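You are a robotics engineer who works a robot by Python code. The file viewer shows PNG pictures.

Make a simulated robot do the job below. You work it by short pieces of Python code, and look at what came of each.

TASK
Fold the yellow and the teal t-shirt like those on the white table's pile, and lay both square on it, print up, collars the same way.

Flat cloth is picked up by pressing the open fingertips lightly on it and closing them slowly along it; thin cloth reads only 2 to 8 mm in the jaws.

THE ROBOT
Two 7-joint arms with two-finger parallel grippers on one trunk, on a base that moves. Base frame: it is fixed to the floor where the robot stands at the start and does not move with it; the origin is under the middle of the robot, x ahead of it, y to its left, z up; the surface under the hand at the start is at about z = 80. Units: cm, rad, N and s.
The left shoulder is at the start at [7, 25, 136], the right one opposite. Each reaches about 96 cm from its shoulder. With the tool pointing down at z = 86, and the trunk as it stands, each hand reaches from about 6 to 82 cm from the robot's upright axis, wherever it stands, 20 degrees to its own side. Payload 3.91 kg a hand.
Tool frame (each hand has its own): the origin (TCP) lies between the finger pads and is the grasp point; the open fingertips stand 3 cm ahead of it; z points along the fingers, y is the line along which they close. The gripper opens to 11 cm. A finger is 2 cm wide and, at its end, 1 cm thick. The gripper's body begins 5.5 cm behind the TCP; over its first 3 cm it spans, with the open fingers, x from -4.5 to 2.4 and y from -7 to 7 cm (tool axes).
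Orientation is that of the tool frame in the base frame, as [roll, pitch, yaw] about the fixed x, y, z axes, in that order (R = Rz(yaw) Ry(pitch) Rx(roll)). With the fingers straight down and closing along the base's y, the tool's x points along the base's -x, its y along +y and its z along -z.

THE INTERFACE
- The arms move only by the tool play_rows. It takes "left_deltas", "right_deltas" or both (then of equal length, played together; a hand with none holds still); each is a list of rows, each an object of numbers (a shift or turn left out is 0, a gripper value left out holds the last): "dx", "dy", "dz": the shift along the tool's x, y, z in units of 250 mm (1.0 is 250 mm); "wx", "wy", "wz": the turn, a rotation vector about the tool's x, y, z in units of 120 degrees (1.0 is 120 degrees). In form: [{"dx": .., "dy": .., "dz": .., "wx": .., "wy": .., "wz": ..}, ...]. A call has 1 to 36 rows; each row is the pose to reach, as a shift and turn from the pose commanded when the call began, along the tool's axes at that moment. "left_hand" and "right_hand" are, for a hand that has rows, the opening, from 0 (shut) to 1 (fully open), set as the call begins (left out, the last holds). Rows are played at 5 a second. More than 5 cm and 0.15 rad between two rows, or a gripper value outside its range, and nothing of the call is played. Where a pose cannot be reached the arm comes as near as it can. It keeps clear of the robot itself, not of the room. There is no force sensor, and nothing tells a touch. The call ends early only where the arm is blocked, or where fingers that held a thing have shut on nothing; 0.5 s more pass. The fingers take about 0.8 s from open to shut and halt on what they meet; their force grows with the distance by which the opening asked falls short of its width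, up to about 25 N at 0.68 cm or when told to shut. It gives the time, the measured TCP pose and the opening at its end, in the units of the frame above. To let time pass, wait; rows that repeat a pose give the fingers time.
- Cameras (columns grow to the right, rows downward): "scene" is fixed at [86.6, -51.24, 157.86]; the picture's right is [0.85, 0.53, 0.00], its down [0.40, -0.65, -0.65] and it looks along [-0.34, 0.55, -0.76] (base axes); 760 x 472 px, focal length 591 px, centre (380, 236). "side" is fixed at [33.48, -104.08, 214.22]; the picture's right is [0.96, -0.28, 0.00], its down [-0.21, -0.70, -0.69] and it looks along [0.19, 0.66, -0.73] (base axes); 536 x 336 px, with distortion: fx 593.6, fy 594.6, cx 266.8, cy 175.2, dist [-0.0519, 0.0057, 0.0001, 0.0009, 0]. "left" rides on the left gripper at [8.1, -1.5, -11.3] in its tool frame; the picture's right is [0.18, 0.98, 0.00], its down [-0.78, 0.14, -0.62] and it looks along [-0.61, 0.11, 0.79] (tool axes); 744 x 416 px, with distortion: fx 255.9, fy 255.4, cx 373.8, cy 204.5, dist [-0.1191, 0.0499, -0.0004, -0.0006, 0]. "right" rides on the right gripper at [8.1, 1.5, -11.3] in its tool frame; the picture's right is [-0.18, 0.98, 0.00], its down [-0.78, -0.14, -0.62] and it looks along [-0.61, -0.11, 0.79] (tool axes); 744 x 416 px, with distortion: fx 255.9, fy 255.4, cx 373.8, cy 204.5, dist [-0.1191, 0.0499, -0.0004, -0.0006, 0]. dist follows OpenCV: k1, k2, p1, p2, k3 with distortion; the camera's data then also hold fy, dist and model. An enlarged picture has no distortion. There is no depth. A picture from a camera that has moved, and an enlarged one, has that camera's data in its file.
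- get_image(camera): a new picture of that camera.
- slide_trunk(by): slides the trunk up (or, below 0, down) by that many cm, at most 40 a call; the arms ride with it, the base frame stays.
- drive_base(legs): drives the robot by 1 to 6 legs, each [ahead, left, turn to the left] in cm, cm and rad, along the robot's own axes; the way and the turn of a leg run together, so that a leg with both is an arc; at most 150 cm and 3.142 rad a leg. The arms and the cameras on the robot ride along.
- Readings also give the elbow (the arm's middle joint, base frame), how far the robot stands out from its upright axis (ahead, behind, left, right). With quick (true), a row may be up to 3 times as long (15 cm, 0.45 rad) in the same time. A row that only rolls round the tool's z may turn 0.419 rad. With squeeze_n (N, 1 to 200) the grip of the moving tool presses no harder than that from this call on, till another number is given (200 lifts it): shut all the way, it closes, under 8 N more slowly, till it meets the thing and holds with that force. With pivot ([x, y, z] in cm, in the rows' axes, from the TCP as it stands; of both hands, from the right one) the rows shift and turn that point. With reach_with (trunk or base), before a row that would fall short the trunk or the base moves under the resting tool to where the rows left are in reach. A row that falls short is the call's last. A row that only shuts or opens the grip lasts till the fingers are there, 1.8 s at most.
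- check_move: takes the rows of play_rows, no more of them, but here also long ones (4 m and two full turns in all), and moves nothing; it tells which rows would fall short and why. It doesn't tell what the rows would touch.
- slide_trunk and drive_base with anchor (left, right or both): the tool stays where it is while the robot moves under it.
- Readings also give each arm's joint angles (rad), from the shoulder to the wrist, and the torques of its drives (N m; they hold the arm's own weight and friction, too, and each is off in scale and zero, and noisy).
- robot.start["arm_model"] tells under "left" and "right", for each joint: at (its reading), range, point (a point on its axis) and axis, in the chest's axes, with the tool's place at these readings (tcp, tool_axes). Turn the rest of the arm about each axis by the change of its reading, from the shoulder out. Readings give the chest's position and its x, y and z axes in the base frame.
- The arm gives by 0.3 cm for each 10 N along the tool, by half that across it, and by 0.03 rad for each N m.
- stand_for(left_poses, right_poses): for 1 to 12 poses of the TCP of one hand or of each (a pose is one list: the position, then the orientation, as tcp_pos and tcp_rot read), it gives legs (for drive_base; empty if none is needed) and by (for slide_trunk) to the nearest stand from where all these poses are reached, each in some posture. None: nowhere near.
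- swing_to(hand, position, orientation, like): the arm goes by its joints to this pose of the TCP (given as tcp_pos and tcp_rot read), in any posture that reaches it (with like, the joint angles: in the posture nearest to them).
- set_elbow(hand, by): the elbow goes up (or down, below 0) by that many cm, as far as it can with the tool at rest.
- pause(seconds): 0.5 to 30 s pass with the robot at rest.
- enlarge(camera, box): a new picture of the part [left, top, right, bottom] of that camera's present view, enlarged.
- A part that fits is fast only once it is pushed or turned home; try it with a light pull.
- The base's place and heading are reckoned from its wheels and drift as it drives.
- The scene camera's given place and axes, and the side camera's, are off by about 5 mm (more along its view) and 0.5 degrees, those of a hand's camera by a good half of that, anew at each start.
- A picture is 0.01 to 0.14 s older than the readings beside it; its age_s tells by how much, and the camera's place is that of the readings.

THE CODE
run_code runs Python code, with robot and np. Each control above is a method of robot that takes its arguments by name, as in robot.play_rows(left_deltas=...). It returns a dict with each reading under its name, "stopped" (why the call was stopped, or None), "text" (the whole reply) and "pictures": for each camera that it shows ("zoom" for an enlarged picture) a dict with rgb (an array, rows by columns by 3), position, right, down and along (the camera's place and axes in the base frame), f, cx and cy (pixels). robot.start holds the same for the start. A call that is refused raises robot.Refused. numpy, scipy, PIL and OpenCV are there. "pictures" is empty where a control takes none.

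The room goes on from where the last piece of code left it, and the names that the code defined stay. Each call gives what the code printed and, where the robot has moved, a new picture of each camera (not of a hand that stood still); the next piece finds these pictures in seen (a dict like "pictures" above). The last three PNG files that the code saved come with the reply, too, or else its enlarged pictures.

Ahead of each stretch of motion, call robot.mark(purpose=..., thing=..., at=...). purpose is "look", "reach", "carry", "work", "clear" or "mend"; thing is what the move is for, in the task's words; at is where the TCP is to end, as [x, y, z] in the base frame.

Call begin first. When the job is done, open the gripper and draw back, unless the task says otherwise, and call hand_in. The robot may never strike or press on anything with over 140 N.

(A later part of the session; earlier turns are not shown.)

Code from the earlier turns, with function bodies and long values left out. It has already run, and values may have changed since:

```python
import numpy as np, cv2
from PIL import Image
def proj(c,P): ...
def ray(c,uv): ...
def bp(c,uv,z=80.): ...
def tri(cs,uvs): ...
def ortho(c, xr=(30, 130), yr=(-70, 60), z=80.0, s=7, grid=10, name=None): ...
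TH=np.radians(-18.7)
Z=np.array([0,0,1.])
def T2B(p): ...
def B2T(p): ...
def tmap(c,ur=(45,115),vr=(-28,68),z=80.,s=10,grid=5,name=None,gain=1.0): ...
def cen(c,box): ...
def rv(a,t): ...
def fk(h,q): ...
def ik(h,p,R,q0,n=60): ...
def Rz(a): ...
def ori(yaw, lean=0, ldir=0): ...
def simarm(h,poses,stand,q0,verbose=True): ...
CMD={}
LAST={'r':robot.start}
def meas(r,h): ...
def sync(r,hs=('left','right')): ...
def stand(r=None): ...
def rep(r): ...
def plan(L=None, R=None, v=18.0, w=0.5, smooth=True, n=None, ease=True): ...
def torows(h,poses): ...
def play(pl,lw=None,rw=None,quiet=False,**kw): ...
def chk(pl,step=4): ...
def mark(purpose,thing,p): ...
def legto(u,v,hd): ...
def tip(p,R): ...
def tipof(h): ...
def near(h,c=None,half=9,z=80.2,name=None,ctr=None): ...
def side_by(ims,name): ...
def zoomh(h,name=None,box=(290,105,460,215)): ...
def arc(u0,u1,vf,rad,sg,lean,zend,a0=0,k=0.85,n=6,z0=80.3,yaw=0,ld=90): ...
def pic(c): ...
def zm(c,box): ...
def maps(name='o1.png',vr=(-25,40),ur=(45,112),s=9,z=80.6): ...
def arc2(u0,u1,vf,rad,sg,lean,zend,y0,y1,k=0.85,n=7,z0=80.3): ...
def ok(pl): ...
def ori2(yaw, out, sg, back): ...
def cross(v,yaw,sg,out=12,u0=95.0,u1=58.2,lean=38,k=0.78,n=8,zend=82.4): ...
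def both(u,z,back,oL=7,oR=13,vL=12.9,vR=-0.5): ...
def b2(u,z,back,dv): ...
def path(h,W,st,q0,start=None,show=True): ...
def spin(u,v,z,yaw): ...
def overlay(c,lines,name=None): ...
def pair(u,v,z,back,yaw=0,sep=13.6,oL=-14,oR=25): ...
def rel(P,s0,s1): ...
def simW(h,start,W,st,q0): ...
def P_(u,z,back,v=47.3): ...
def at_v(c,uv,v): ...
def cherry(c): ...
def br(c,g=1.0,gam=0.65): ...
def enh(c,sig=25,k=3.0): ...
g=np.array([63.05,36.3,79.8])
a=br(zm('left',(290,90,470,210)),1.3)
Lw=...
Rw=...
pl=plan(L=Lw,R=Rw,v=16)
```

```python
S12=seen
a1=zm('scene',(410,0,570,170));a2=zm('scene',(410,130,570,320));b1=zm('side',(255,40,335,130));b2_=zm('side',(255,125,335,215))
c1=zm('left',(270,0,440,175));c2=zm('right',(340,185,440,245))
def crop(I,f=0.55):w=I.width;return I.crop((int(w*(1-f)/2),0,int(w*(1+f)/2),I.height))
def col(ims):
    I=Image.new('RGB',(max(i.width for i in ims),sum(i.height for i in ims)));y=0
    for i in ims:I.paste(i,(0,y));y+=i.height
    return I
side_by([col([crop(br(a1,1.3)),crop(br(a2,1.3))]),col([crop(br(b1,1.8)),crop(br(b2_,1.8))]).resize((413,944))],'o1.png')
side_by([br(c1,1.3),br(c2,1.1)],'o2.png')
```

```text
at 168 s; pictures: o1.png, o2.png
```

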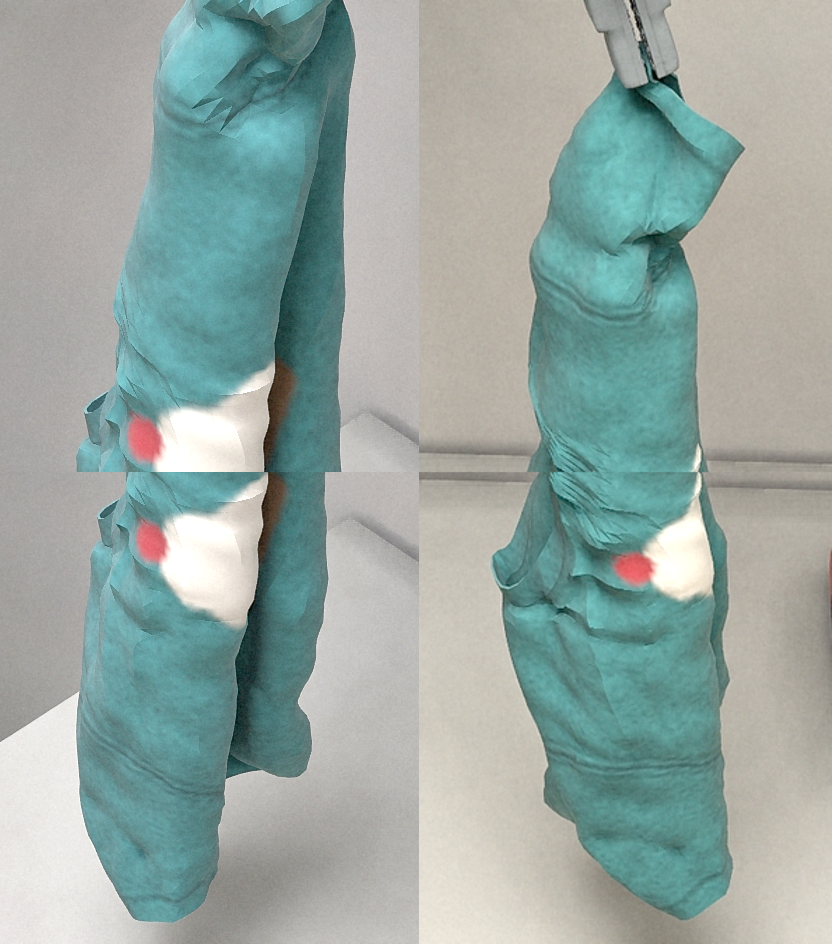

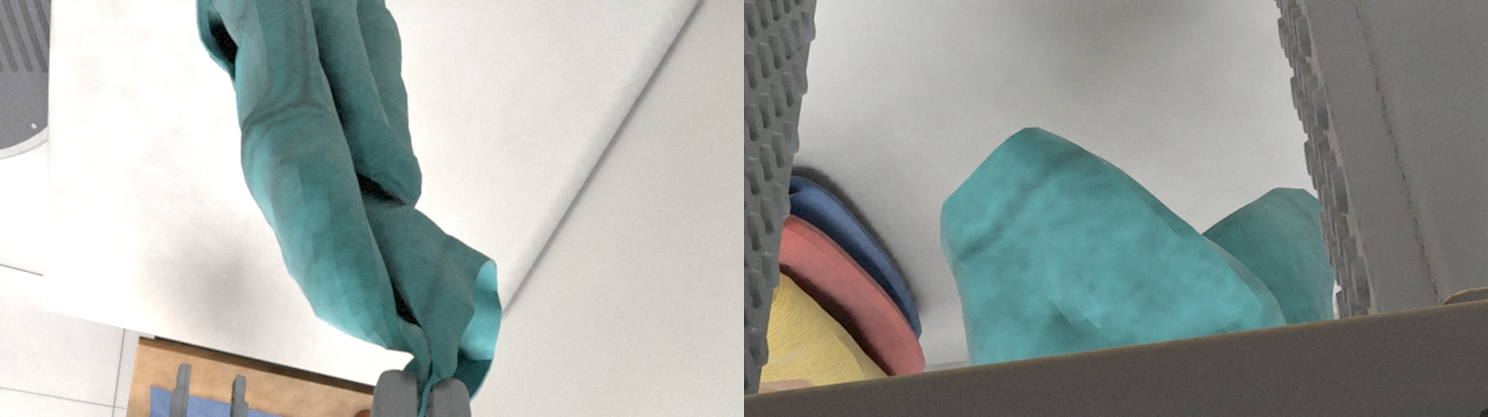

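```python
a3=zm('scene',(430,250,510,320));b3=zm('side',(275,165,330,215));c3=zm('right',(350,190,410,240))
side_by([crop(br(a3,1.3),0.7),br(b3,1.8).resize((762,472)).crop((100,0,660,472))],'o1.png')
P,e=tri([a2,b2_,c2],[[140+171,920-472],[(680-418)*294/413+120,(918-472)*332/472],[286,128]]);print(np.round(B2T(P),1),np.round(e,1))
for uv in([286,128],[198,205],[520,300]):
    print(uv,[np.round(at_v(c2,uv,v),1).tolist() for v in(14,16,18)])
def rayline(c,uv,v0=8,v1=26):return [at_v(c,uv,v) for v in np.linspace(v0,v1,10)]
ls=[(rayline(c2,[286,128]),'red'),(rayline(c2,[198,205]),'blue')]
side_by([overlay(a3,ls),overlay(b3,ls)],'o2.png')
```

```text
[71.3 16.1 90.7] [ 3.9  3.9 17.9]
[286, 128] [[70.6, 14.0, 92.0], [70.9, 16.0, 90.9], [71.1, 18.0, 89.8]]
[198, 205] [[72.9, 14.0, 93.7], [73.2, 16.0, 92.7], [73.5, 18.0, 91.7]]
[520, 300] [[65.8, 14.0, 97.1], [65.8, 16.0, 96.3], [65.7, 18.0, 95.5]]
at 168 s; pictures: o1.png, o2.png
```

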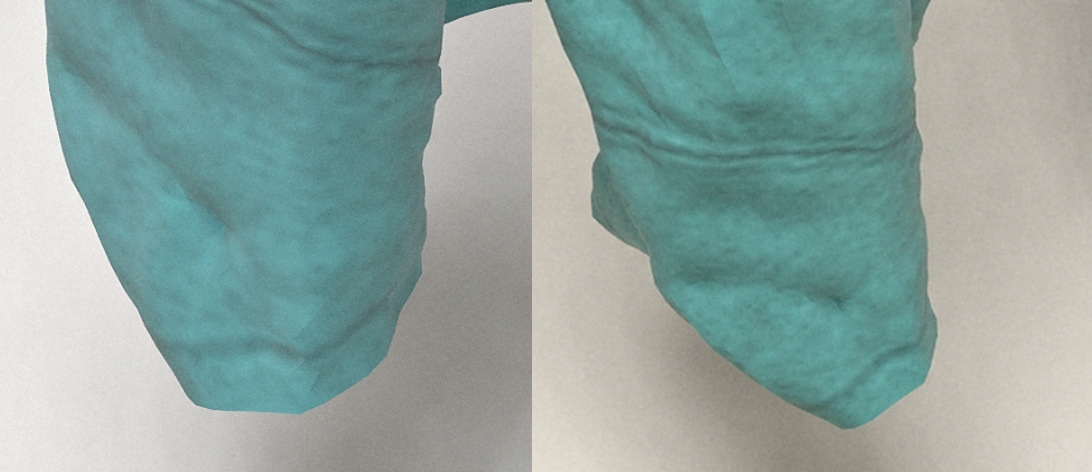

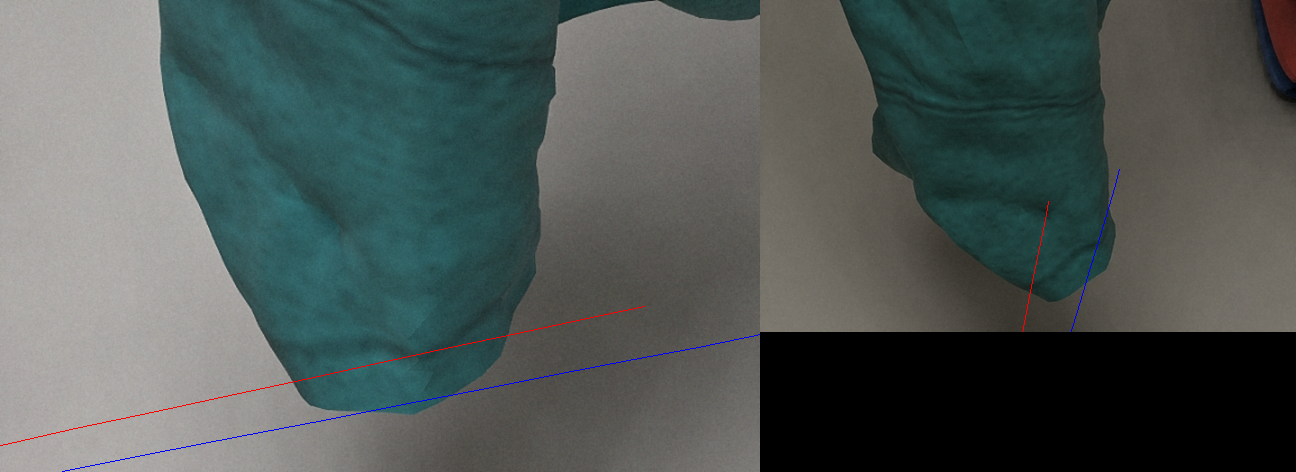

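```python
oG=ori(15,88,195);aG=oG[:,2]
tgt=np.array([70.6,16.3,96.8])
Rw=[tip((64,0,100),ori(55,45,235)),tip((60,10,97.5),ori(25,78,205)),tip(tgt-9*aG,oG)]
Lw=[(CMD['left'][0]+5*Z,CMD['left'][1])]
pl=plan(L=Lw,R=Rw,v=16,w=0.6);chk(pl)
if ok(pl):
    mark('reach','teal t-shirt',Rw[-1][0]);r=play(pl,rw=4.5)
```

```text
left 17 rows; max err 0.000 max elbow v 52 min elbow z 146 end q [ 1.52  0.53 -1.09  1.99  1.48 -1.79 -0.26] elb [ 45.  51. 149.]
right 17 rows; max err 0.000 max elbow v -26 min elbow z 110 end q [ 0.13  0.13 -1.34  1.37 -1.42 -1.39  1.86] elb [ 43. -26. 110.]
every row is in reach
t 172.6 stopped None stand [ 21.5  -4.5  20.9 149.9]
  left [ 67.06  20.13 146.88] d [-0.09 -0.04  0.23] rot err 0.003 w 0.29 elb [ 45.  52. 151.] q [ 1.57  0.55 -1.14  2.01  1.52 -1.74 -0.24] tq [33.2 -1.3  5.6 -1.5 -0.4  0.1  0.1]
  right [58.9  13.23 97.33] d [-0.12  0.04  0.11] rot err 0.002 w 4.5 elb [ 43. -27. 110.] q [ 0.13  0.13 -1.34  1.38 -1.42 -1.39  1.86] tq [ 8.1 -5.6  1.4  8.2 -0.9 -0.3  0. ]
at 173 s; pictures: scene, right, left, side
```

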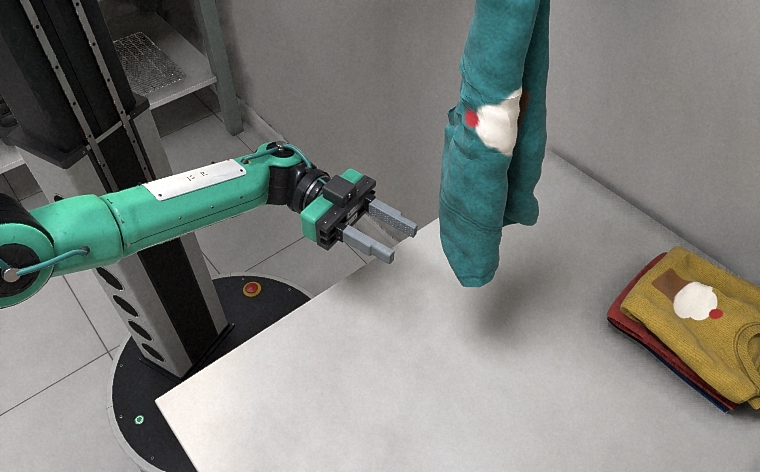

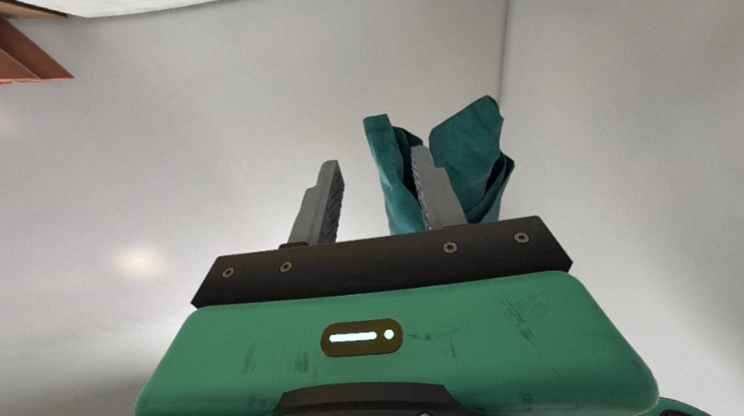

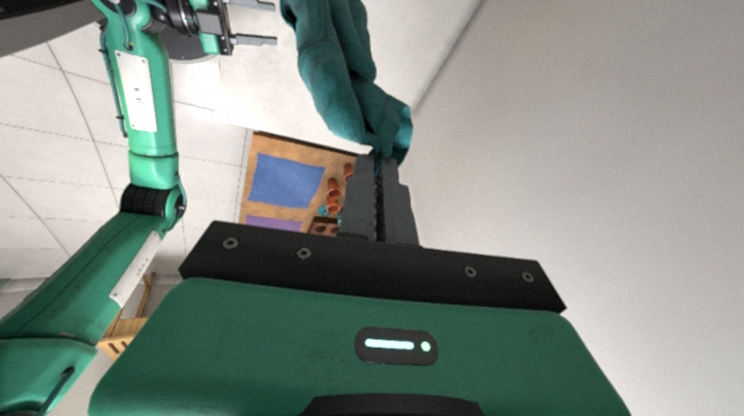

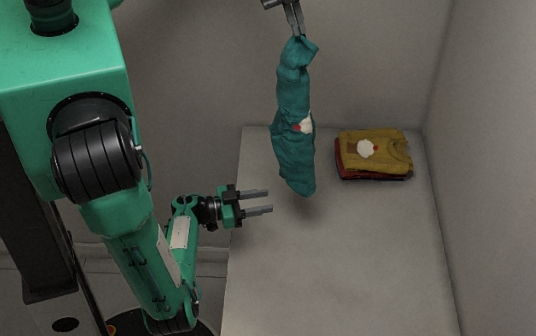

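```python
S13=seen
c3=zm('right',(330,85,530,225));a3=zm('scene',(425,225,515,300));b3=zm('side',(275,155,330,205))
br(c3,1.4).save('o1.png');side_by([br(a3,1.3),br(b3,1.8)],'o2.png')
for h,c in(('right',c3),):
    pass
# where the fixed cameras see the right fingertips, against the told place
p,R=meas(LAST['r'],'right')
for s in(-1,1):print(proj(S13['scene'],T2B(p+R@np.array([0,s*2.75,3]))),proj(S13['side'],T2B(p+R@np.array([0,s*2.75,3]))))
```

```text
[394.20862963 257.01317712] [271.57777816 206.90050392]
[417.17499325 231.14344835] [266.86356766 191.35214072]
at 173 s; pictures: o1.png, o2.png
```

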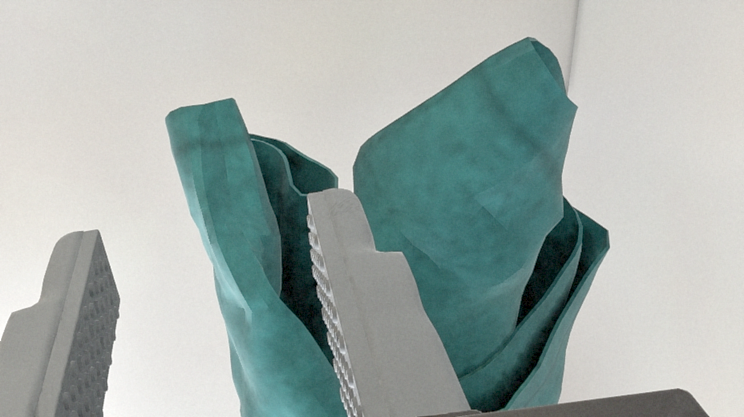

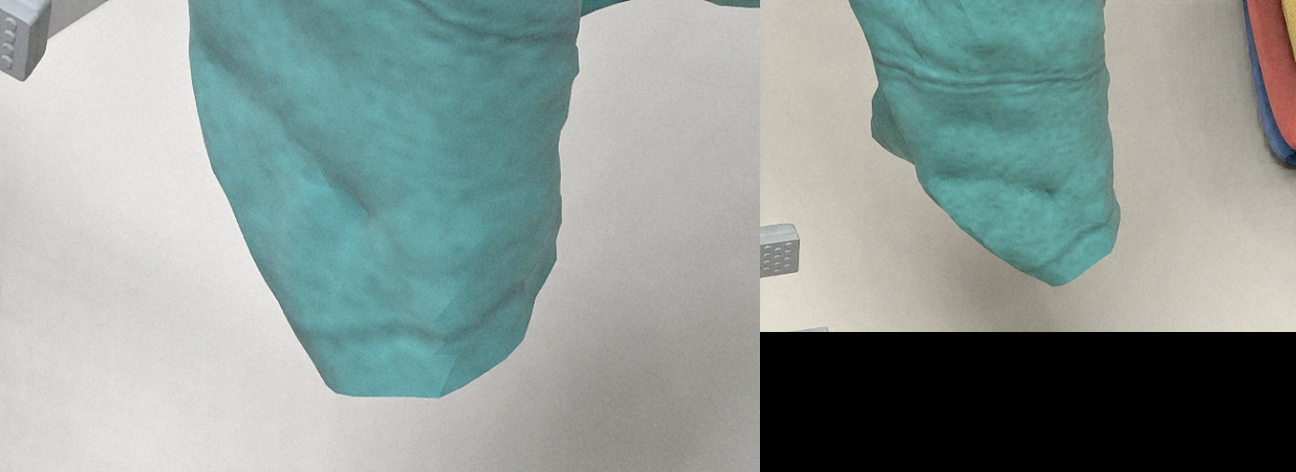

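```python
P,e=tri([c3,a3,b3],[[170,112],[332,392],[296,286]]);print(np.round(B2T(P),2),np.round(e,1))
P,e=tri([c3,a3],[[170,112],[332,392]]);print(np.round(B2T(P),2),np.round(e,1))
c2b=dict(c2);c2b['position']=c2['position']+(5.2*Z)
P,e=tri([c3,c2b],[[170,112],[286,128]]);print(np.round(B2T(P),2),np.round(e,1))
def at_u(c,uv,u):
    d=B2T(ray(c,[uv])[0]);o=B2T(c['position']);return o+d*(u-o[0])/d[0]
for uv in([170,112],[233,100],[200,200],[262,200],[225,300],[290,320]):print(uv,[np.round(at_u(c3,uv,u),1).tolist() for u in(68,69.5,71)])
```

```text
[71.48 15.26 96.74] [8.  8.2 4.5]
[71.33 15.31 96.71] [5.8 9.4]
[70.75 15.33 96.58] [2.7 3.4]
[170, 112] [[68.0, 14.9, 95.8], [69.5, 15.2, 96.3], [71.0, 15.4, 96.7]]
[233, 100] [[68.0, 16.8, 96.0], [69.5, 17.2, 96.4], [71.0, 17.6, 96.9]]
[200, 200] [[68.0, 15.3, 98.7], [69.5, 15.6, 99.3], [71.0, 15.8, 100.0]]
[262, 200] [[68.0, 17.3, 99.2], [69.5, 17.7, 99.9], [71.0, 18.1, 100.6]]
[225, 300] [[68.0, 15.5, 102.4], [69.5, 15.8, 103.3], [71.0, 16.0, 104.3]]
[290, 320] [[68.0, 17.7, 104.0], [69.5, 18.1, 105.0], [71.0, 18.5, 106.1]]
at 173 s; pictures: none, as the robot has not moved
```

```python
tg=np.array([71.8,16.7,97.9]);oG=ori(10,88,190)
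mark('reach','teal t-shirt',tip(tg,oG)[0])
pl=plan(R=[tip(tg-4*oG[:,2]+[0,0,-0.2],oG),tip(tg,oG)],v=10)
if ok(pl):
    r=play(pl,rw=4.3)
    a=br(zm('right',(290,100,480,230)),1.4);b=br(zm('scene',(400,210,520,310)),1.3)
    side_by([a,b],'o1.png')
else:chk(pl)
```

```text
t 175.0 stopped None stand [ 21.5  -4.4  20.9 150. ]
  left [ 67.03  20.18 146.83] d [-0.13 -0.    0.18] rot err 0.003 w 0.29 elb [ 45.  52. 151.] q [ 1.57  0.55 -1.14  2.01  1.52 -1.74 -0.24] tq [32.6 -1.   5.4 -0.7 -0.5  0.2  0. ]
  right [68.77 16.2  98.08] d [-0.08  0.02  0.08] rot err 0.006 w 4.2 elb [ 47. -22. 112.] q [ 0.26  0.06 -1.24  1.23 -1.33 -1.33  1.86] tq [12.1 -7.   2.3  8.1 -0.8 -0.2 -0. ]
at 175 s; pictures: scene, right, side, o1.png
```

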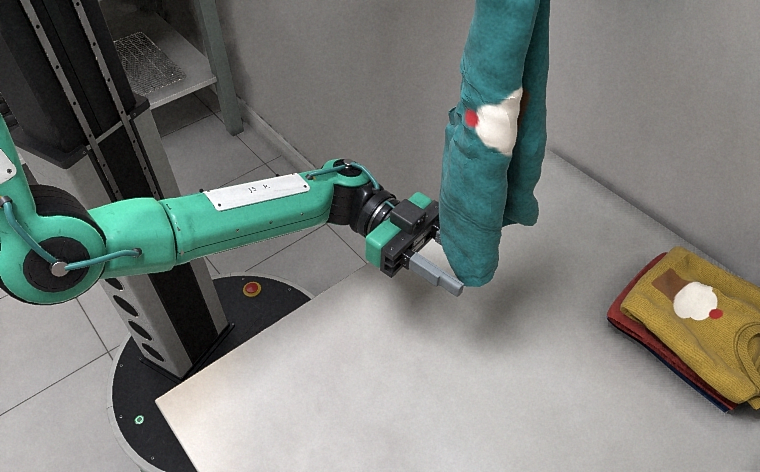

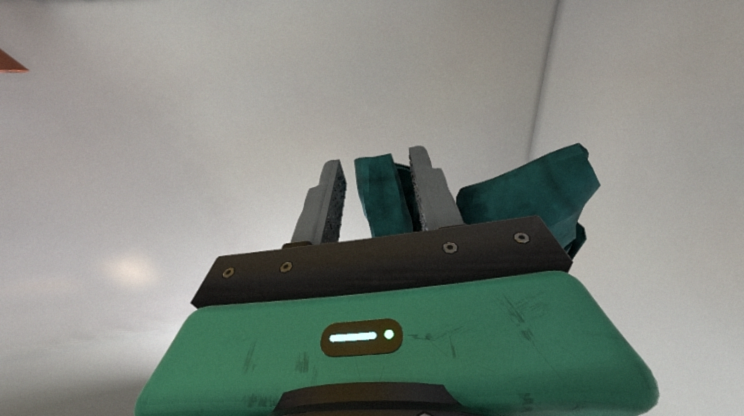

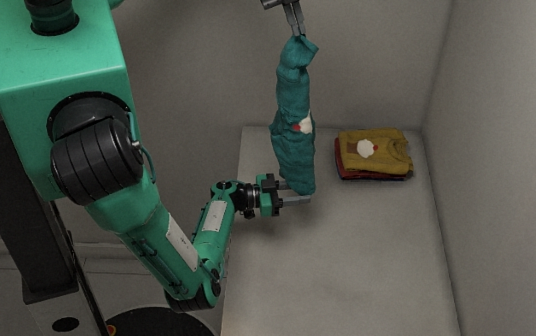

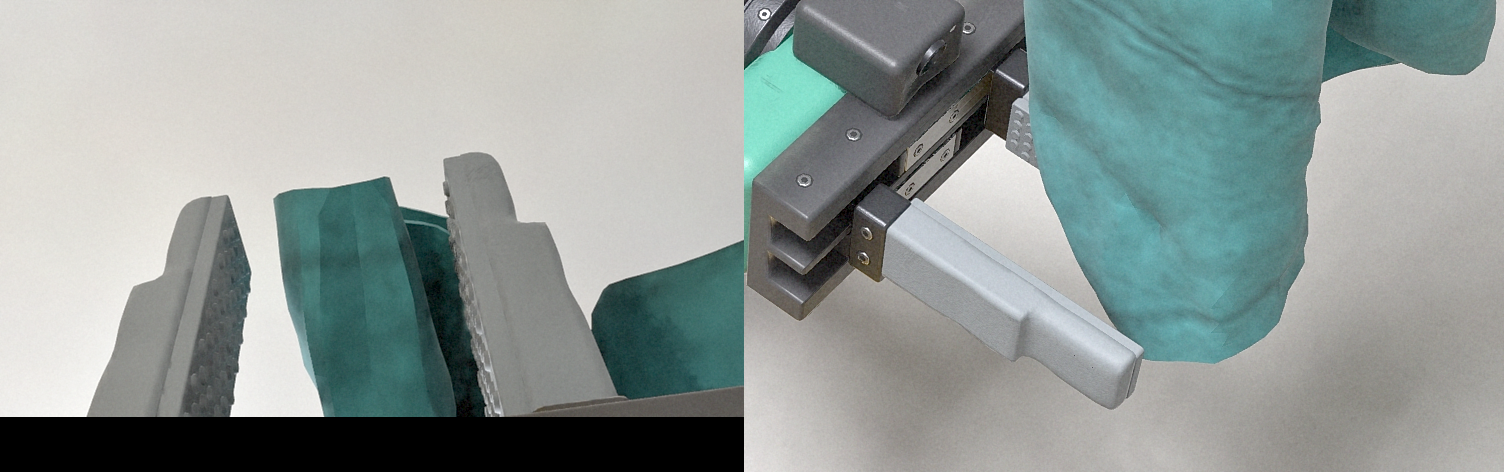

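```python
mark('work','teal t-shirt',tip(tg+[0.4,0,0],oG)[0])
pl=plan(R=[tip(tg+[0.4,0,0.1],oG)],n=1);pl={h:x*4 for h,x in pl.items()}
r=play(pl,rw=0,squeeze_n=25)
br(zm('right',(290,100,480,230)),1.4).save('o1.png')
q={h:np.array(r[h+'_joint angles']) for h in('left','right')};s0=stand()
for sA in[(6,-4,5,150),(4,-7,8,150),(8,-6,8,150)]:
    stL=rel(CMD['left'],s0,sA);stR=rel(CMD['right'],s0,sA);print(sA,np.round(stL[0]),np.round(stR[0]))
    Lw=[tip((60,14,141),ori(-30,15,180)),tip((60,22,135),ori(30,12,200)),tip((60,28,128),ori(90,12,230))]
    Rw=[tip((62,-8,103),ori(20,60,190)),tip((61,-17,114),ori(55,30,170)),tip((60,-21,128),ori(90,12,130))]
    for h,st_,W in(('left',stL,Lw),('right',stR,Rw)):
        q1,e1,v1,m1,o=simW(h,st_,W,sA,q[h]);print(' ',h,'err %.3f elbv %.0f'%(e1,v1),np.round(o[-1][2][3]),np.round(q1,2))
        v_=31 if h=='left' else -18
        q2,e2,v2,m2,o=simW(h,W[-1],[tip((55,v_-2,124),ori(90,12,180)),tip((64,v_-1,110),ori(90,15,180)),tip((76,v_,94),ori(90,25,180))],sA,q1);print('     lay err %.3f elbv %.0f minq4 %.2f'%(e2,v2,m2),np.round(q2,2))
```

```text
t 175.9 stopped None stand [ 21.5  -4.4  20.9 150. ]
  left [ 67.02  20.17 146.84] d [-0.14 -0.    0.19] rot err 0.003 w 0.29 elb [ 45.  52. 151.] q [ 1.57  0.55 -1.14  2.01  1.52 -1.74 -0.24] tq [33.2 -0.9  5.3 -1.3 -0.5  0.2 -0.2]
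  right [69.09 16.21 98.18] d [-0.16  0.03  0.08] rot err 0.008 w 0.3 elb [ 47. -22. 112.] q [ 0.27  0.06 -1.24  1.23 -1.33 -1.32  1.86] tq [12.6 -7.3  2.4  7.5 -0.8 -0.3  0. ]
(6, -4, 5, 150) [ 57.   7. 147.] [58.  3. 98.]
  left err 0.000 elbv 53 [ 34.  53. 142.] [ 1.24  0.85 -1.17  1.94  1.21 -1.83  2.46]
     lay err 0.000 elbv 57 minq4 1.11 [ 0.85  0.58 -1.26  1.11  0.83 -0.83  2.14]
  right err 0.000 elbv -29 [ 45. -51. 138.] [ 1.14  0.72 -1.07  2.04  1.18 -2.01 -0.35]
     lay err 0.000 elbv -43 minq4 1.28 [ 0.78  0.5  -1.25  1.28  0.56 -1.03 -0.58]
(4, -7, 8, 150) [ 54.   7. 147.] [55.  2. 98.]
  left err 0.000 elbv 50 [ 31.  50. 141.] [ 1.24  0.79 -1.16  1.82  1.18 -1.82  2.34]
     lay err 0.000 elbv 54 minq4 0.91 [ 0.88  0.47 -1.22  0.91  0.91 -0.81  1.94]
  right err 0.000 elbv -31 [ 46. -51. 138.] [ 1.15  0.71 -1.07  2.    1.18 -2.01 -0.32]
     lay err 0.000 elbv -44 minq4 1.23 [ 0.8   0.48 -1.25  1.23  0.57 -1.03 -0.55]
(8, -6, 8, 150) [ 58.   8. 147.] [59.  3. 98.]
  left err 0.000 elbv 52 [ 33.  52. 142.] [ 1.24  0.85 -1.17  1.96  1.21 -1.83  2.43]
     lay err 0.000 elbv 56 minq4 1.12 [ 0.85  0.57 -1.27  1.12  0.84 -0.83  2.1 ]
  right err 0.000 elbv -30 [ 49. -52. 139.] [ 1.15  0.76 -1.09  2.13  1.23 -2.01 -0.23]
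     lay err 0.000 elbv -46 minq4 1.38 [ 0.77  0.56 -1.3   1.38  0.54 -1.06 -0.45]
at 176 s; pictures: scene, right, side, o1.png
```

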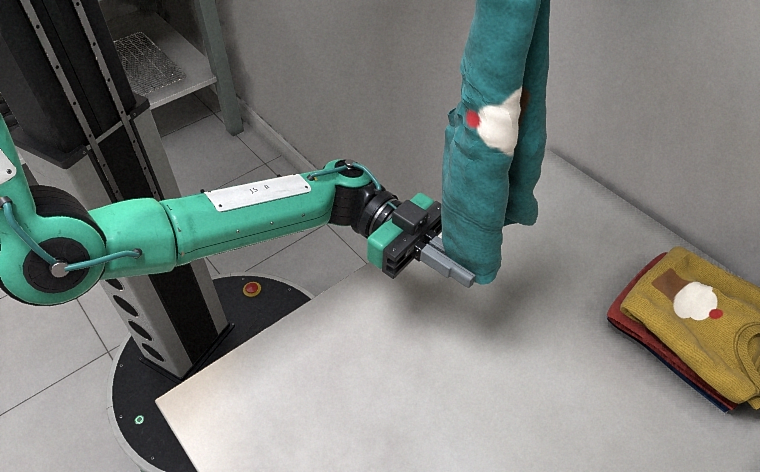

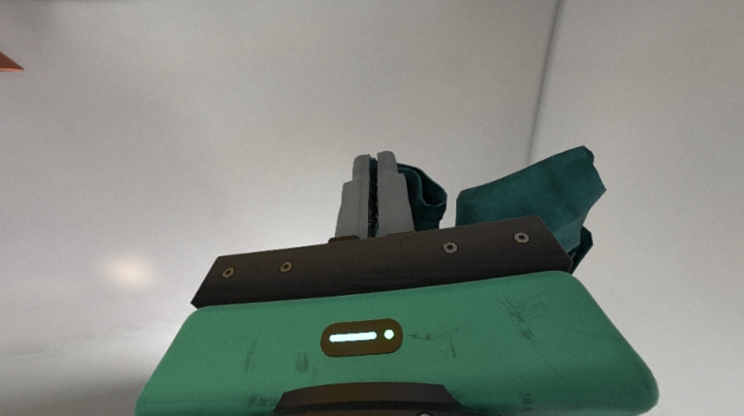

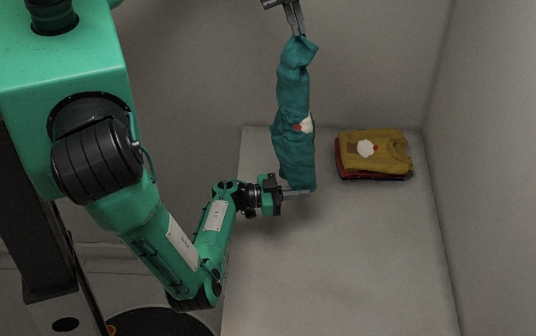

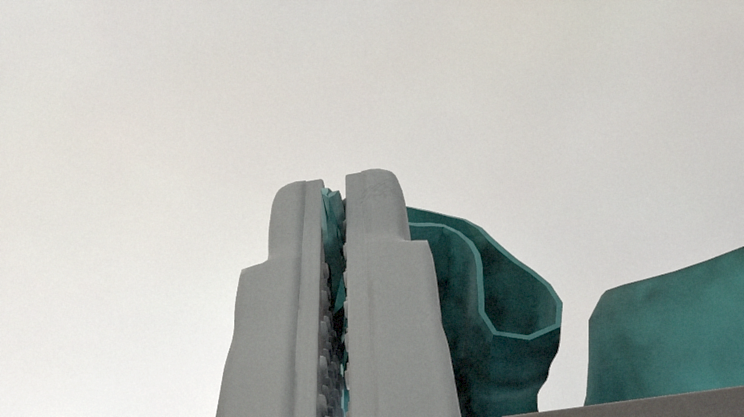

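```python
mark('carry','teal t-shirt',(51,6,147))
r=robot.drive_base(legs=[legto(1,-6,4)]);sync(r);rep(r)
tL,tR=tipof('left'),tipof('right');print(tL,tR,np.linalg.norm(tL-tR))
c0=(tL+tR)/2;Lw=[];Rw=[]
ors=[(ori(-35,15,180),ori(15,68,178)),(ori(20,12,200),ori(45,40,170)),(ori(62,10,230),ori(72,20,155)),(ori(90,10,250),ori(90,10,130))]
for f,(oa,ob) in zip((0.25,0.5,0.75,1.0),ors):
    a=np.radians(90*f+4*(1-f));d=np.array([0,np.sin(a),np.cos(a)])*(22.3 if f<1 else 24.0)
    c=c0+(np.array([54,5,128])-c0)*f
    Lw.append(tip(c+d,oa));Rw.append(tip(c-d,ob))
pl=plan(L=Lw,R=Rw,v=16,w=0.6);chk(pl)
print([round(float(np.linalg.norm((a[0]+3*a[1][:,2])-(b[0]+3*b[1][:,2]))),1) for a,b in zip(pl['left'],pl['right'])])
```

```text
t 178.5 stopped None stand [  0.8  -6.3   4.  150. ]
  left [ 51.53   4.37 146.89] d [0. 0. 0.] rot err 0.000 w 0.29 elb [ 39.  41. 151.] q [ 1.57  0.55 -1.14  2.    1.52 -1.75 -0.24] tq [32.2 -1.1  5.6 -1.7 -0.6  0.4  0. ]
  right [ 5.231e+01 -9.000e-02  9.818e+01] d [0. 0. 0.] rot err 0.000 w 0.3 elb [ 20. -31. 111.] q [ 0.27  0.06 -1.24  1.23 -1.33 -1.32  1.86] tq [12.5 -7.3  2.6  7.6 -0.8 -0.3  0. ]
[ 52.31390753   3.88975712 144.03496447] [55.29151698 -0.41899627 98.06733056] 46.2650503168486
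left 29 rows; max err 0.000 max elbow v 52 min elbow z 143 end q [ 1.28  0.94 -1.21  1.92  1.29 -1.83  2.41] elb [ 28.  52. 143.]
right 29 rows; max err 0.000 max elbow v -31 min elbow z 112 end q [ 1.17  0.61 -1.11  2.    1.21 -2.01 -0.28] elb [ 42. -50. 138.]
left hand would fall short: row 29 (row 29: joint 7 at its end (1 is at the shoulder); short by 0.1 cm and 0.925 rad; another posture of the arm reaches the last pose; with reach_with the robot looks for a place from which the rows are in reach)
[46.2, 46.1, 45.9, 45.6, 45.4, 45.1, 44.9, 44.8, 44.6, 44.6, 44.6, 44.6, 44.6, 44.6, 44.6, 44.6, 44.6, 44.6, 44.5, 44.4, 44.3, 44.3, 44.5, 44.8, 45.3, 46.1, 47.0, 47.7, 48.0]
at 179 s; pictures: scene, right, left, side
```

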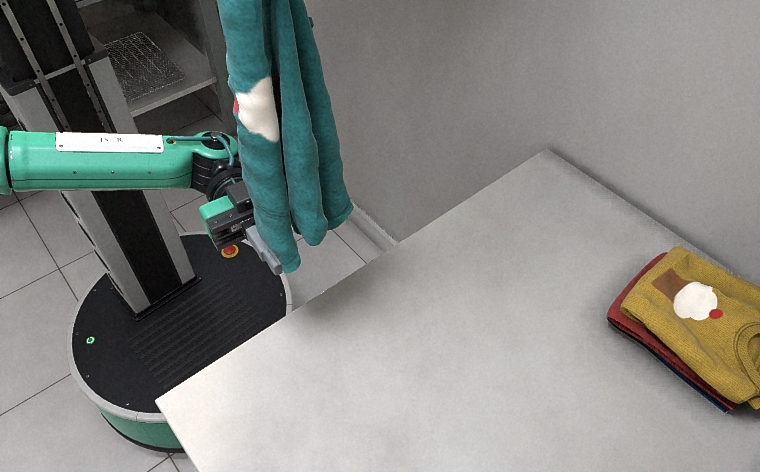

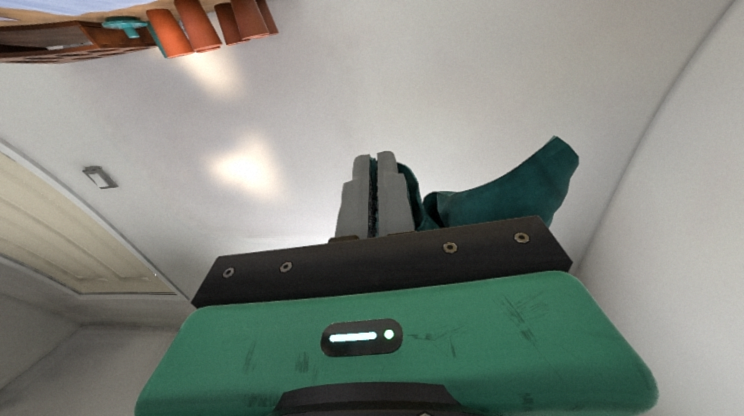

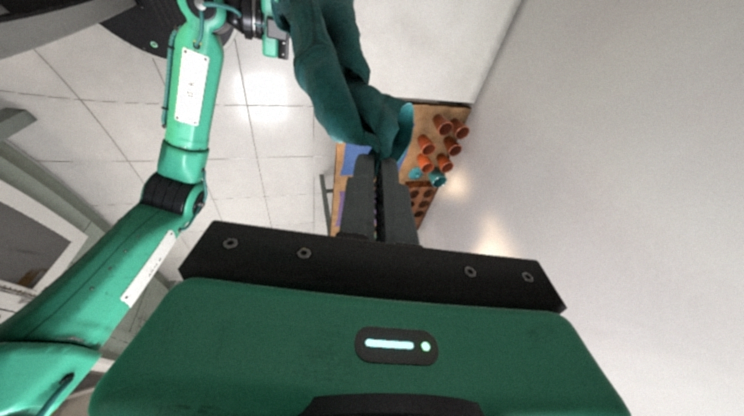

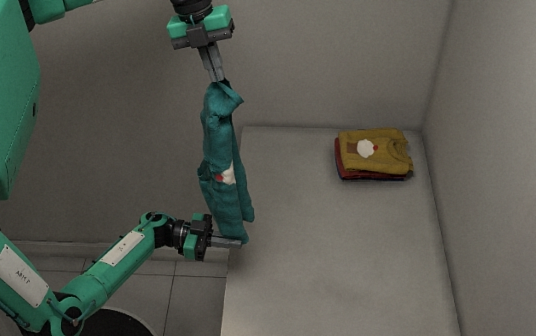

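```python
a={h:x[:18] for h,x in pl.items()};b={h:x[18:] for h,x in pl.items()}
mark('work','teal t-shirt',Lw[-1][0])
if ok(a):
    r=play(a,quiet=True)
    if ok(b):r=play(b)
    else:chk(b)
```

```text
t 186.0 stopped None stand [  0.9  -6.3   4.  150. ]
  left [ 53.86  28.47 130.93] d [ 0.03 -0.04 -0.02] rot err 0.001 w 0.27 elb [ 27.  53. 147.] q [ 1.44  0.97 -1.4   1.93  1.36 -1.74  2.44] tq [29.4  0.8  7.2 -0.2 -0.4 -0.3 -0. ]
  right [ 53.67 -18.64 130.96] d [ 0.   -0.04  0.01] rot err 0.004 w 0.3 elb [ 42. -51. 139.] q [ 1.22  0.63 -1.15  2.02  1.24 -1.98 -0.24] tq [22.   1.9  9.   1.2 -0.2 -0.3 -0. ]
at 186 s; pictures: scene, right, left, side
```

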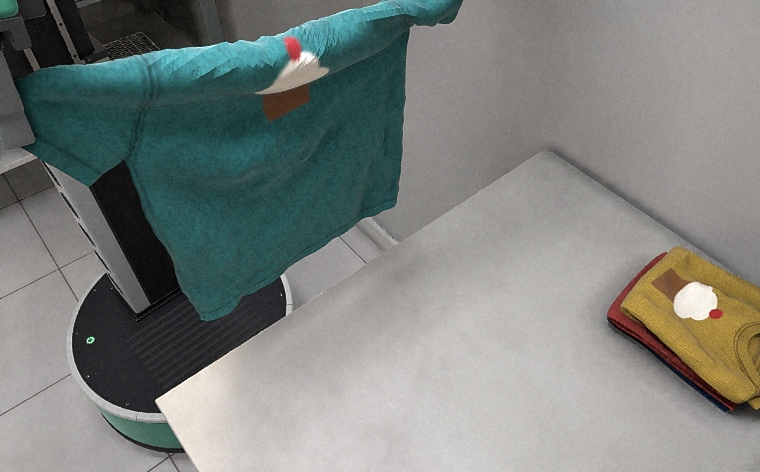

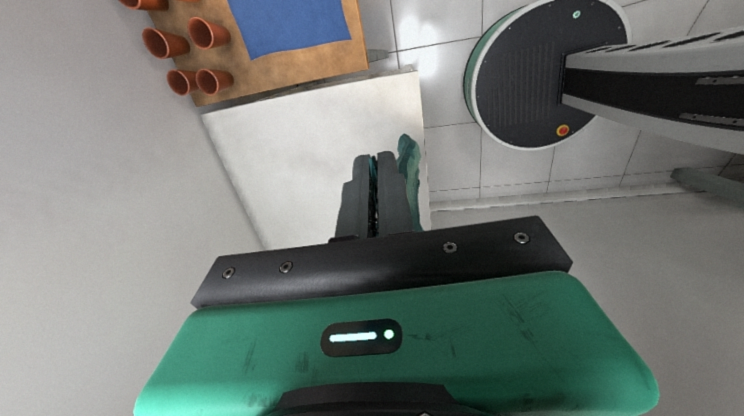

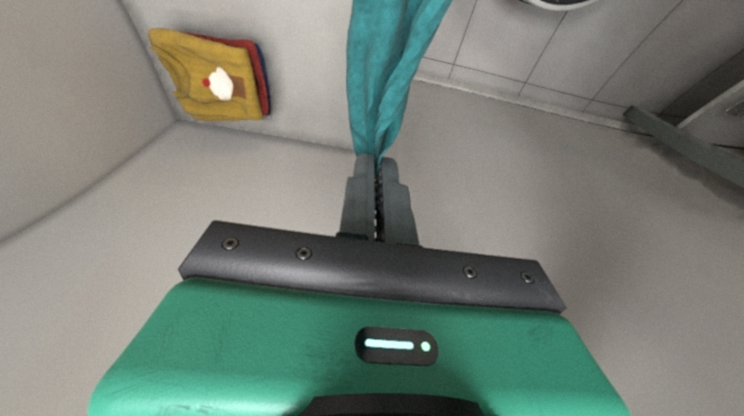

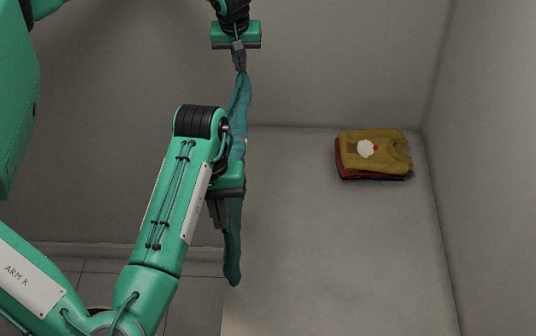

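```python
def sp(u,z,back=4,half=24.0,vc=6.2,inl=10):
    return tip((u,vc+half,z),ori2(90,inl,-1,back)),tip((u,vc-half,z),ori2(90,inl*0.8,1,back))
q={h:np.array(r[h+'_joint angles']) for h in('left','right')};s0=stand();s1=(s0[0],s0[1],s0[2],136)
W1=[sp(47.5,125)];W2=[sp(49,108),sp(55,99,2),sp(62,86,-5)]
for i,h in enumerate(('left','right')):
    q1,e1,v1,m1,o=simW(h,CMD[h],[w[i] for w in W1],s0,q[h]);print(h,'err %.3f elbv %.0f'%(e1,v1),np.round(q1,2))
    q2,e2,v2,m2,o=simW(h,rel(W1[-1][i],s0,s1),[w[i] for w in W2],s1,q1);print('   err %.3f elbv %.0f'%(e2,v2),np.round(o[-1][2][3]),np.round(q2,2))
```

```text
left err 0.000 elbv 55 [ 1.37  1.1  -1.43  2.12  1.31 -1.69  2.51]
   err 0.000 elbv 55 [ 34.  43. 121.] [ 1.12  0.64 -1.57  1.23  1.2  -1.37  2.17]
right err 0.000 elbv -50 [ 1.14  0.62 -1.19  2.15  1.25 -1.99 -0.1 ]
   err 0.000 elbv -43 [ 41. -43. 115.] [ 0.97  0.42 -1.35  1.3   1.04 -1.55 -0.64]
at 186 s; pictures: none, as the robot has not moved
```

```python
mark('work','teal t-shirt',(47.5,28.5,117))
r=robot.drive_base(legs=[legto(-5.5,-6,4)]);sync(r)
LAST['r']=r
r=robot.slide_trunk(by=-14);sync(r);rep(r)
W2=[sp(48.5,107,3,vc=5.3),sp(54,98,0,vc=5.8),sp(59.5,86,-5,vc=6.0)]
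pl=plan(L=[w[0] for w in W2],R=[w[1] for w in W2],v=14);chk(pl)
if ok(pl):
    mark('work','teal t-shirt',W2[-1][0][0]);r=play(pl)
```

```text
t 190.2 stopped None stand [ -5.   -5.9   4.4 136.1]
  left [ 47.95  28.92 117.07] d [0. 0. 0.] rot err 0.000 w 0.27 elb [ 21.  53. 133.] q [ 1.43  0.97 -1.4   1.93  1.36 -1.74  2.44] tq [29.   1.7  6.   0.3 -0.4 -0.2 -0. ]
  right [ 47.74 -18.16 117.04] d [0. 0. 0.] rot err 0.000 w 0.3 elb [ 36. -50. 125.] q [ 1.21  0.63 -1.15  2.03  1.24 -1.98 -0.24] tq [22.1  1.9  8.4  1.1 -0.2 -0.1 -0.1]
left 14 rows; max err 0.000 max elbow v 53 min elbow z 121 end q [ 1.13  0.54 -1.56  1.06  1.22 -1.37  2.09] elb [ 30.  41. 121.]
right 14 rows; max err 0.000 max elbow v -41 min elbow z 116 end q [ 0.99  0.38 -1.33  1.17  1.05 -1.53 -0.72] elb [ 36. -41. 116.]
every row is in reach
t 194.5 stopped None stand [ -4.8  -5.9   4.4 135.9]
  left [59.71 29.61 88.93] d [-0.05  0.13 -0.01] rot err 0.006 w 0.27 elb [ 30.  41. 121.] q [ 1.14  0.56 -1.56  1.11  1.21 -1.37  2.11] tq [38.2  2.4  5.4  1.4 -0.2 -0.2  0. ]
  right [ 59.81 -17.51  88.94] d [ 0.05  0.07 -0.02] rot err 0.005 w 0.3 elb [ 37. -42. 118.] q [ 1.07  0.4  -1.47  1.2   1.14 -1.48 -0.67] tq [26.7  1.1  7.9  2.5 -0.  -0.2  0. ]
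at 195 s; pictures: scene, right, left, side
```

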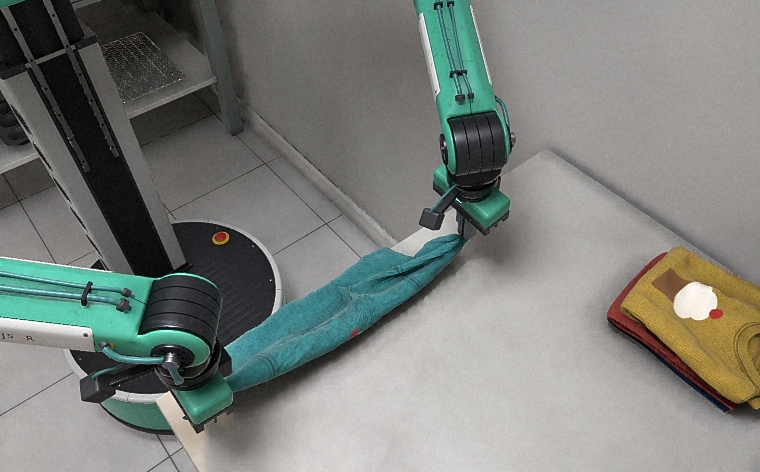

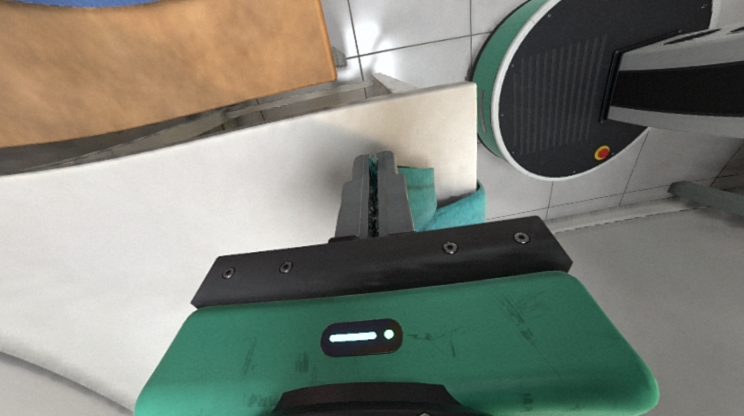

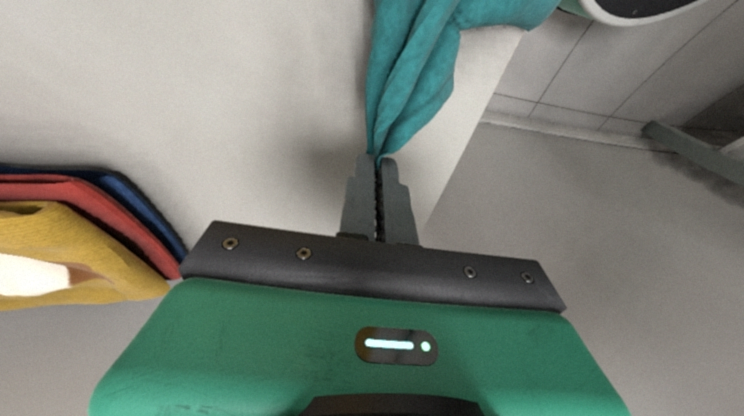

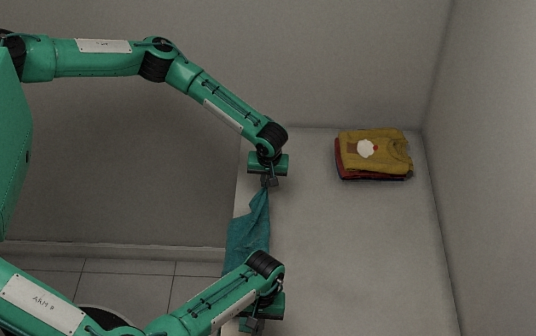

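```python
x,y,h=LAST['r']['robot x, y, heading'];b0=B2T(np.array([x,y,0]));print(b0)
mark('work','teal t-shirt',(86.5,29.6,89))
r=robot.drive_base(legs=[legto(b0[0]+27,b0[1],np.degrees(h-TH))]);sync(r);rep(r)
maps(vr=(-25,42))
```

```text
[-5.57199803 -6.1511737   0.        ]
t 197.1 stopped None stand [ 22.3  -6.    4.2 135.9]
  left [86.81 29.73 88.99] d [0. 0. 0.] rot err 0.000 w 0.27 elb [ 57.  41. 121.] q [ 1.14  0.56 -1.56  1.1   1.22 -1.38  2.1 ] tq [37.8  3.3  4.8  1.3 -0.3 -0.1 -0.1]
  right [ 87.03 -17.44  89.02] d [0. 0. 0.] rot err 0.000 w 0.3 elb [ 65. -42. 118.] q [ 1.07  0.4  -1.47  1.2   1.14 -1.48 -0.67] tq [26.   1.   7.9  2.6  0.1 -0.2 -0. ]
at 197 s; pictures: scene, right, left, side, o1.png
```

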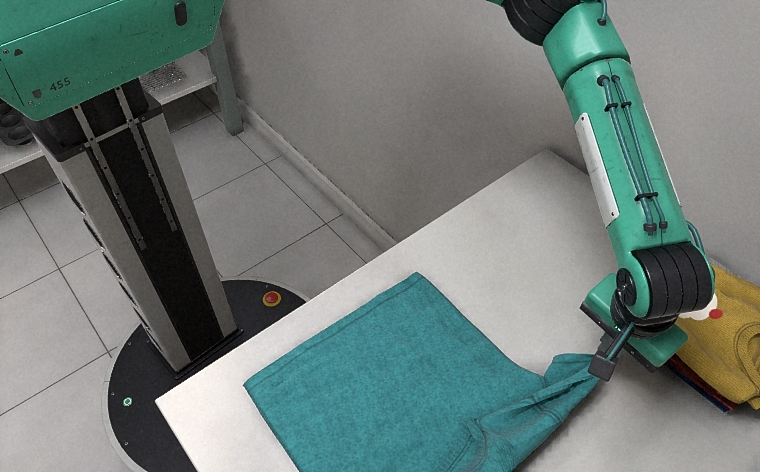

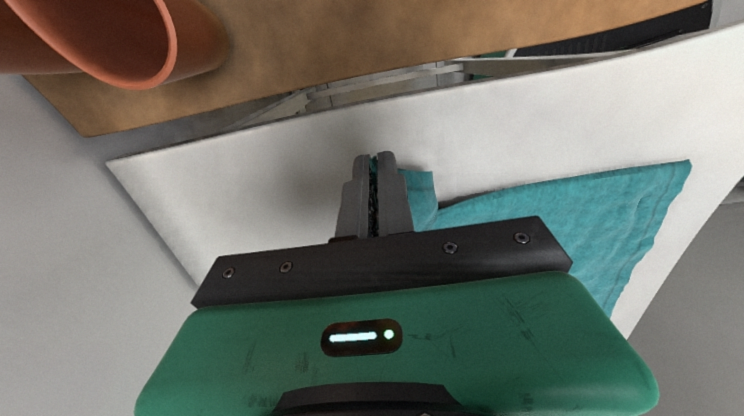

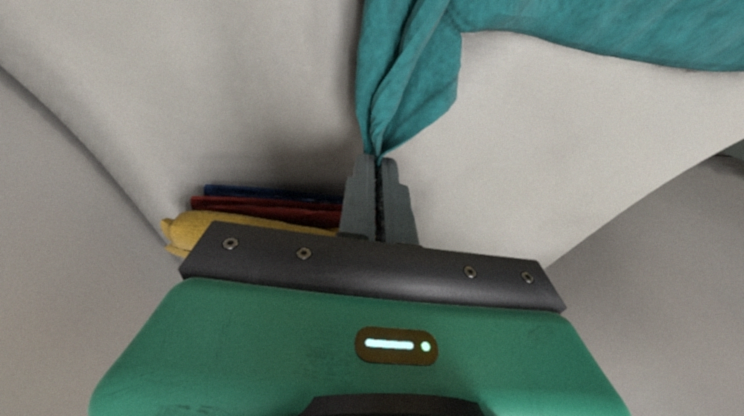

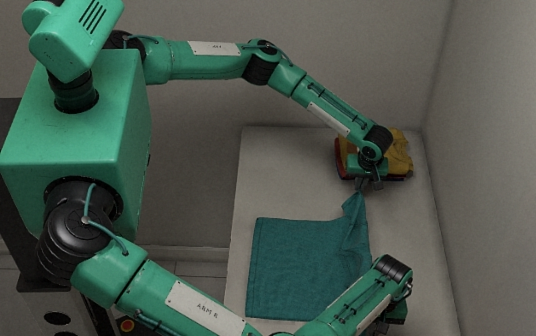

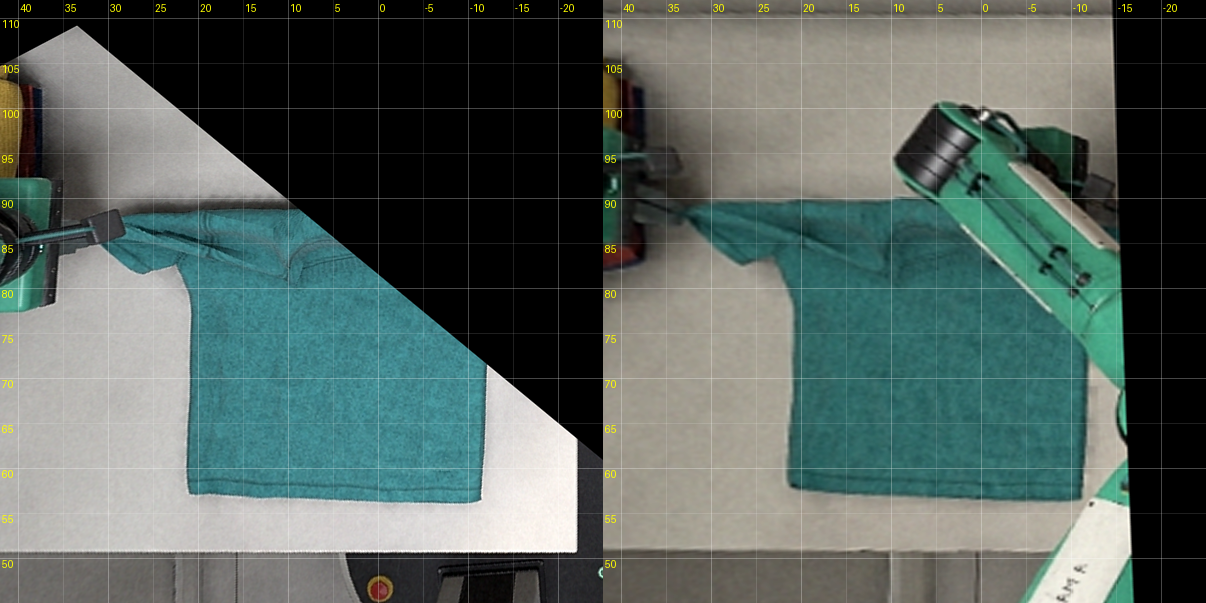

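```python
W=[sp(89.0,81.7,-6,half=24.2,vc=6.1,inl=4)]
pl=plan(L=[w[0] for w in W],R=[w[1] for w in W],v=10);chk(pl)
if ok(pl):
    mark('work','teal t-shirt',W[-1][0][0]);r=play(pl,quiet=True)
    Lw=[tip((89.4,30.9,82.3),ori2(90,3,-1,-6)),tip((89.4,31,86),ori2(85,3,-1,-3)),tip((84,24,93),ori(45,3,180))]
    Rw=[tip((89.4,-18.7,82.3),ori2(90,3,1,-6)),tip((89.4,-18.8,86),ori2(88,0,1,-3)),tip((84,-12,93),ori2(80,5,-1,0))]
    pl=plan(L=Lw,R=Rw,v=12,w=0.7);pl={h:[CMD[h]]+x for h,x in pl.items()}
    if ok(pl):
        mark('clear','teal t-shirt',Lw[-1][0]);r=play(pl,lw=2.4,rw=2.4);maps(vr=(-25,42))
    else:chk(pl)
```

```text
left 5 rows; max err 0.000 max elbow v 41 min elbow z 119 end q [ 1.08  0.44 -1.51  0.79  1.31 -1.28  1.89] elb [ 59.  37. 119.]
right 5 rows; max err 0.000 max elbow v -39 min elbow z 116 end q [ 1.02  0.33 -1.44  0.96  1.2  -1.36 -0.84] elb [ 64. -39. 116.]
every row is in reach
t 203.1 stopped None stand [ 22.4  -5.9   4.2 136. ]
  left [83.96 23.99 95.96] d [ 0.12 -0.01 -0.04] rot err 0.004 w 2.38 elb [ 54.  46. 124.] q [ 1.19  0.71 -1.53  1.48  1.26 -1.3   1.52] tq [35.5  2.6  5.4  1.9 -0.1  0.  -0.1]
  right [ 84.13 -12.25  95.89] d [ 0.13  0.01 -0.1 ] rot err 0.006 w 2.39 elb [ 64. -45. 118.] q [ 1.05  0.49 -1.35  1.49  1.17 -1.43 -0.36] tq [25.5  0.9  9.   3.2  0.2  0.1 -0. ]
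at 203 s; pictures: scene, right, left, side, o1.png
```

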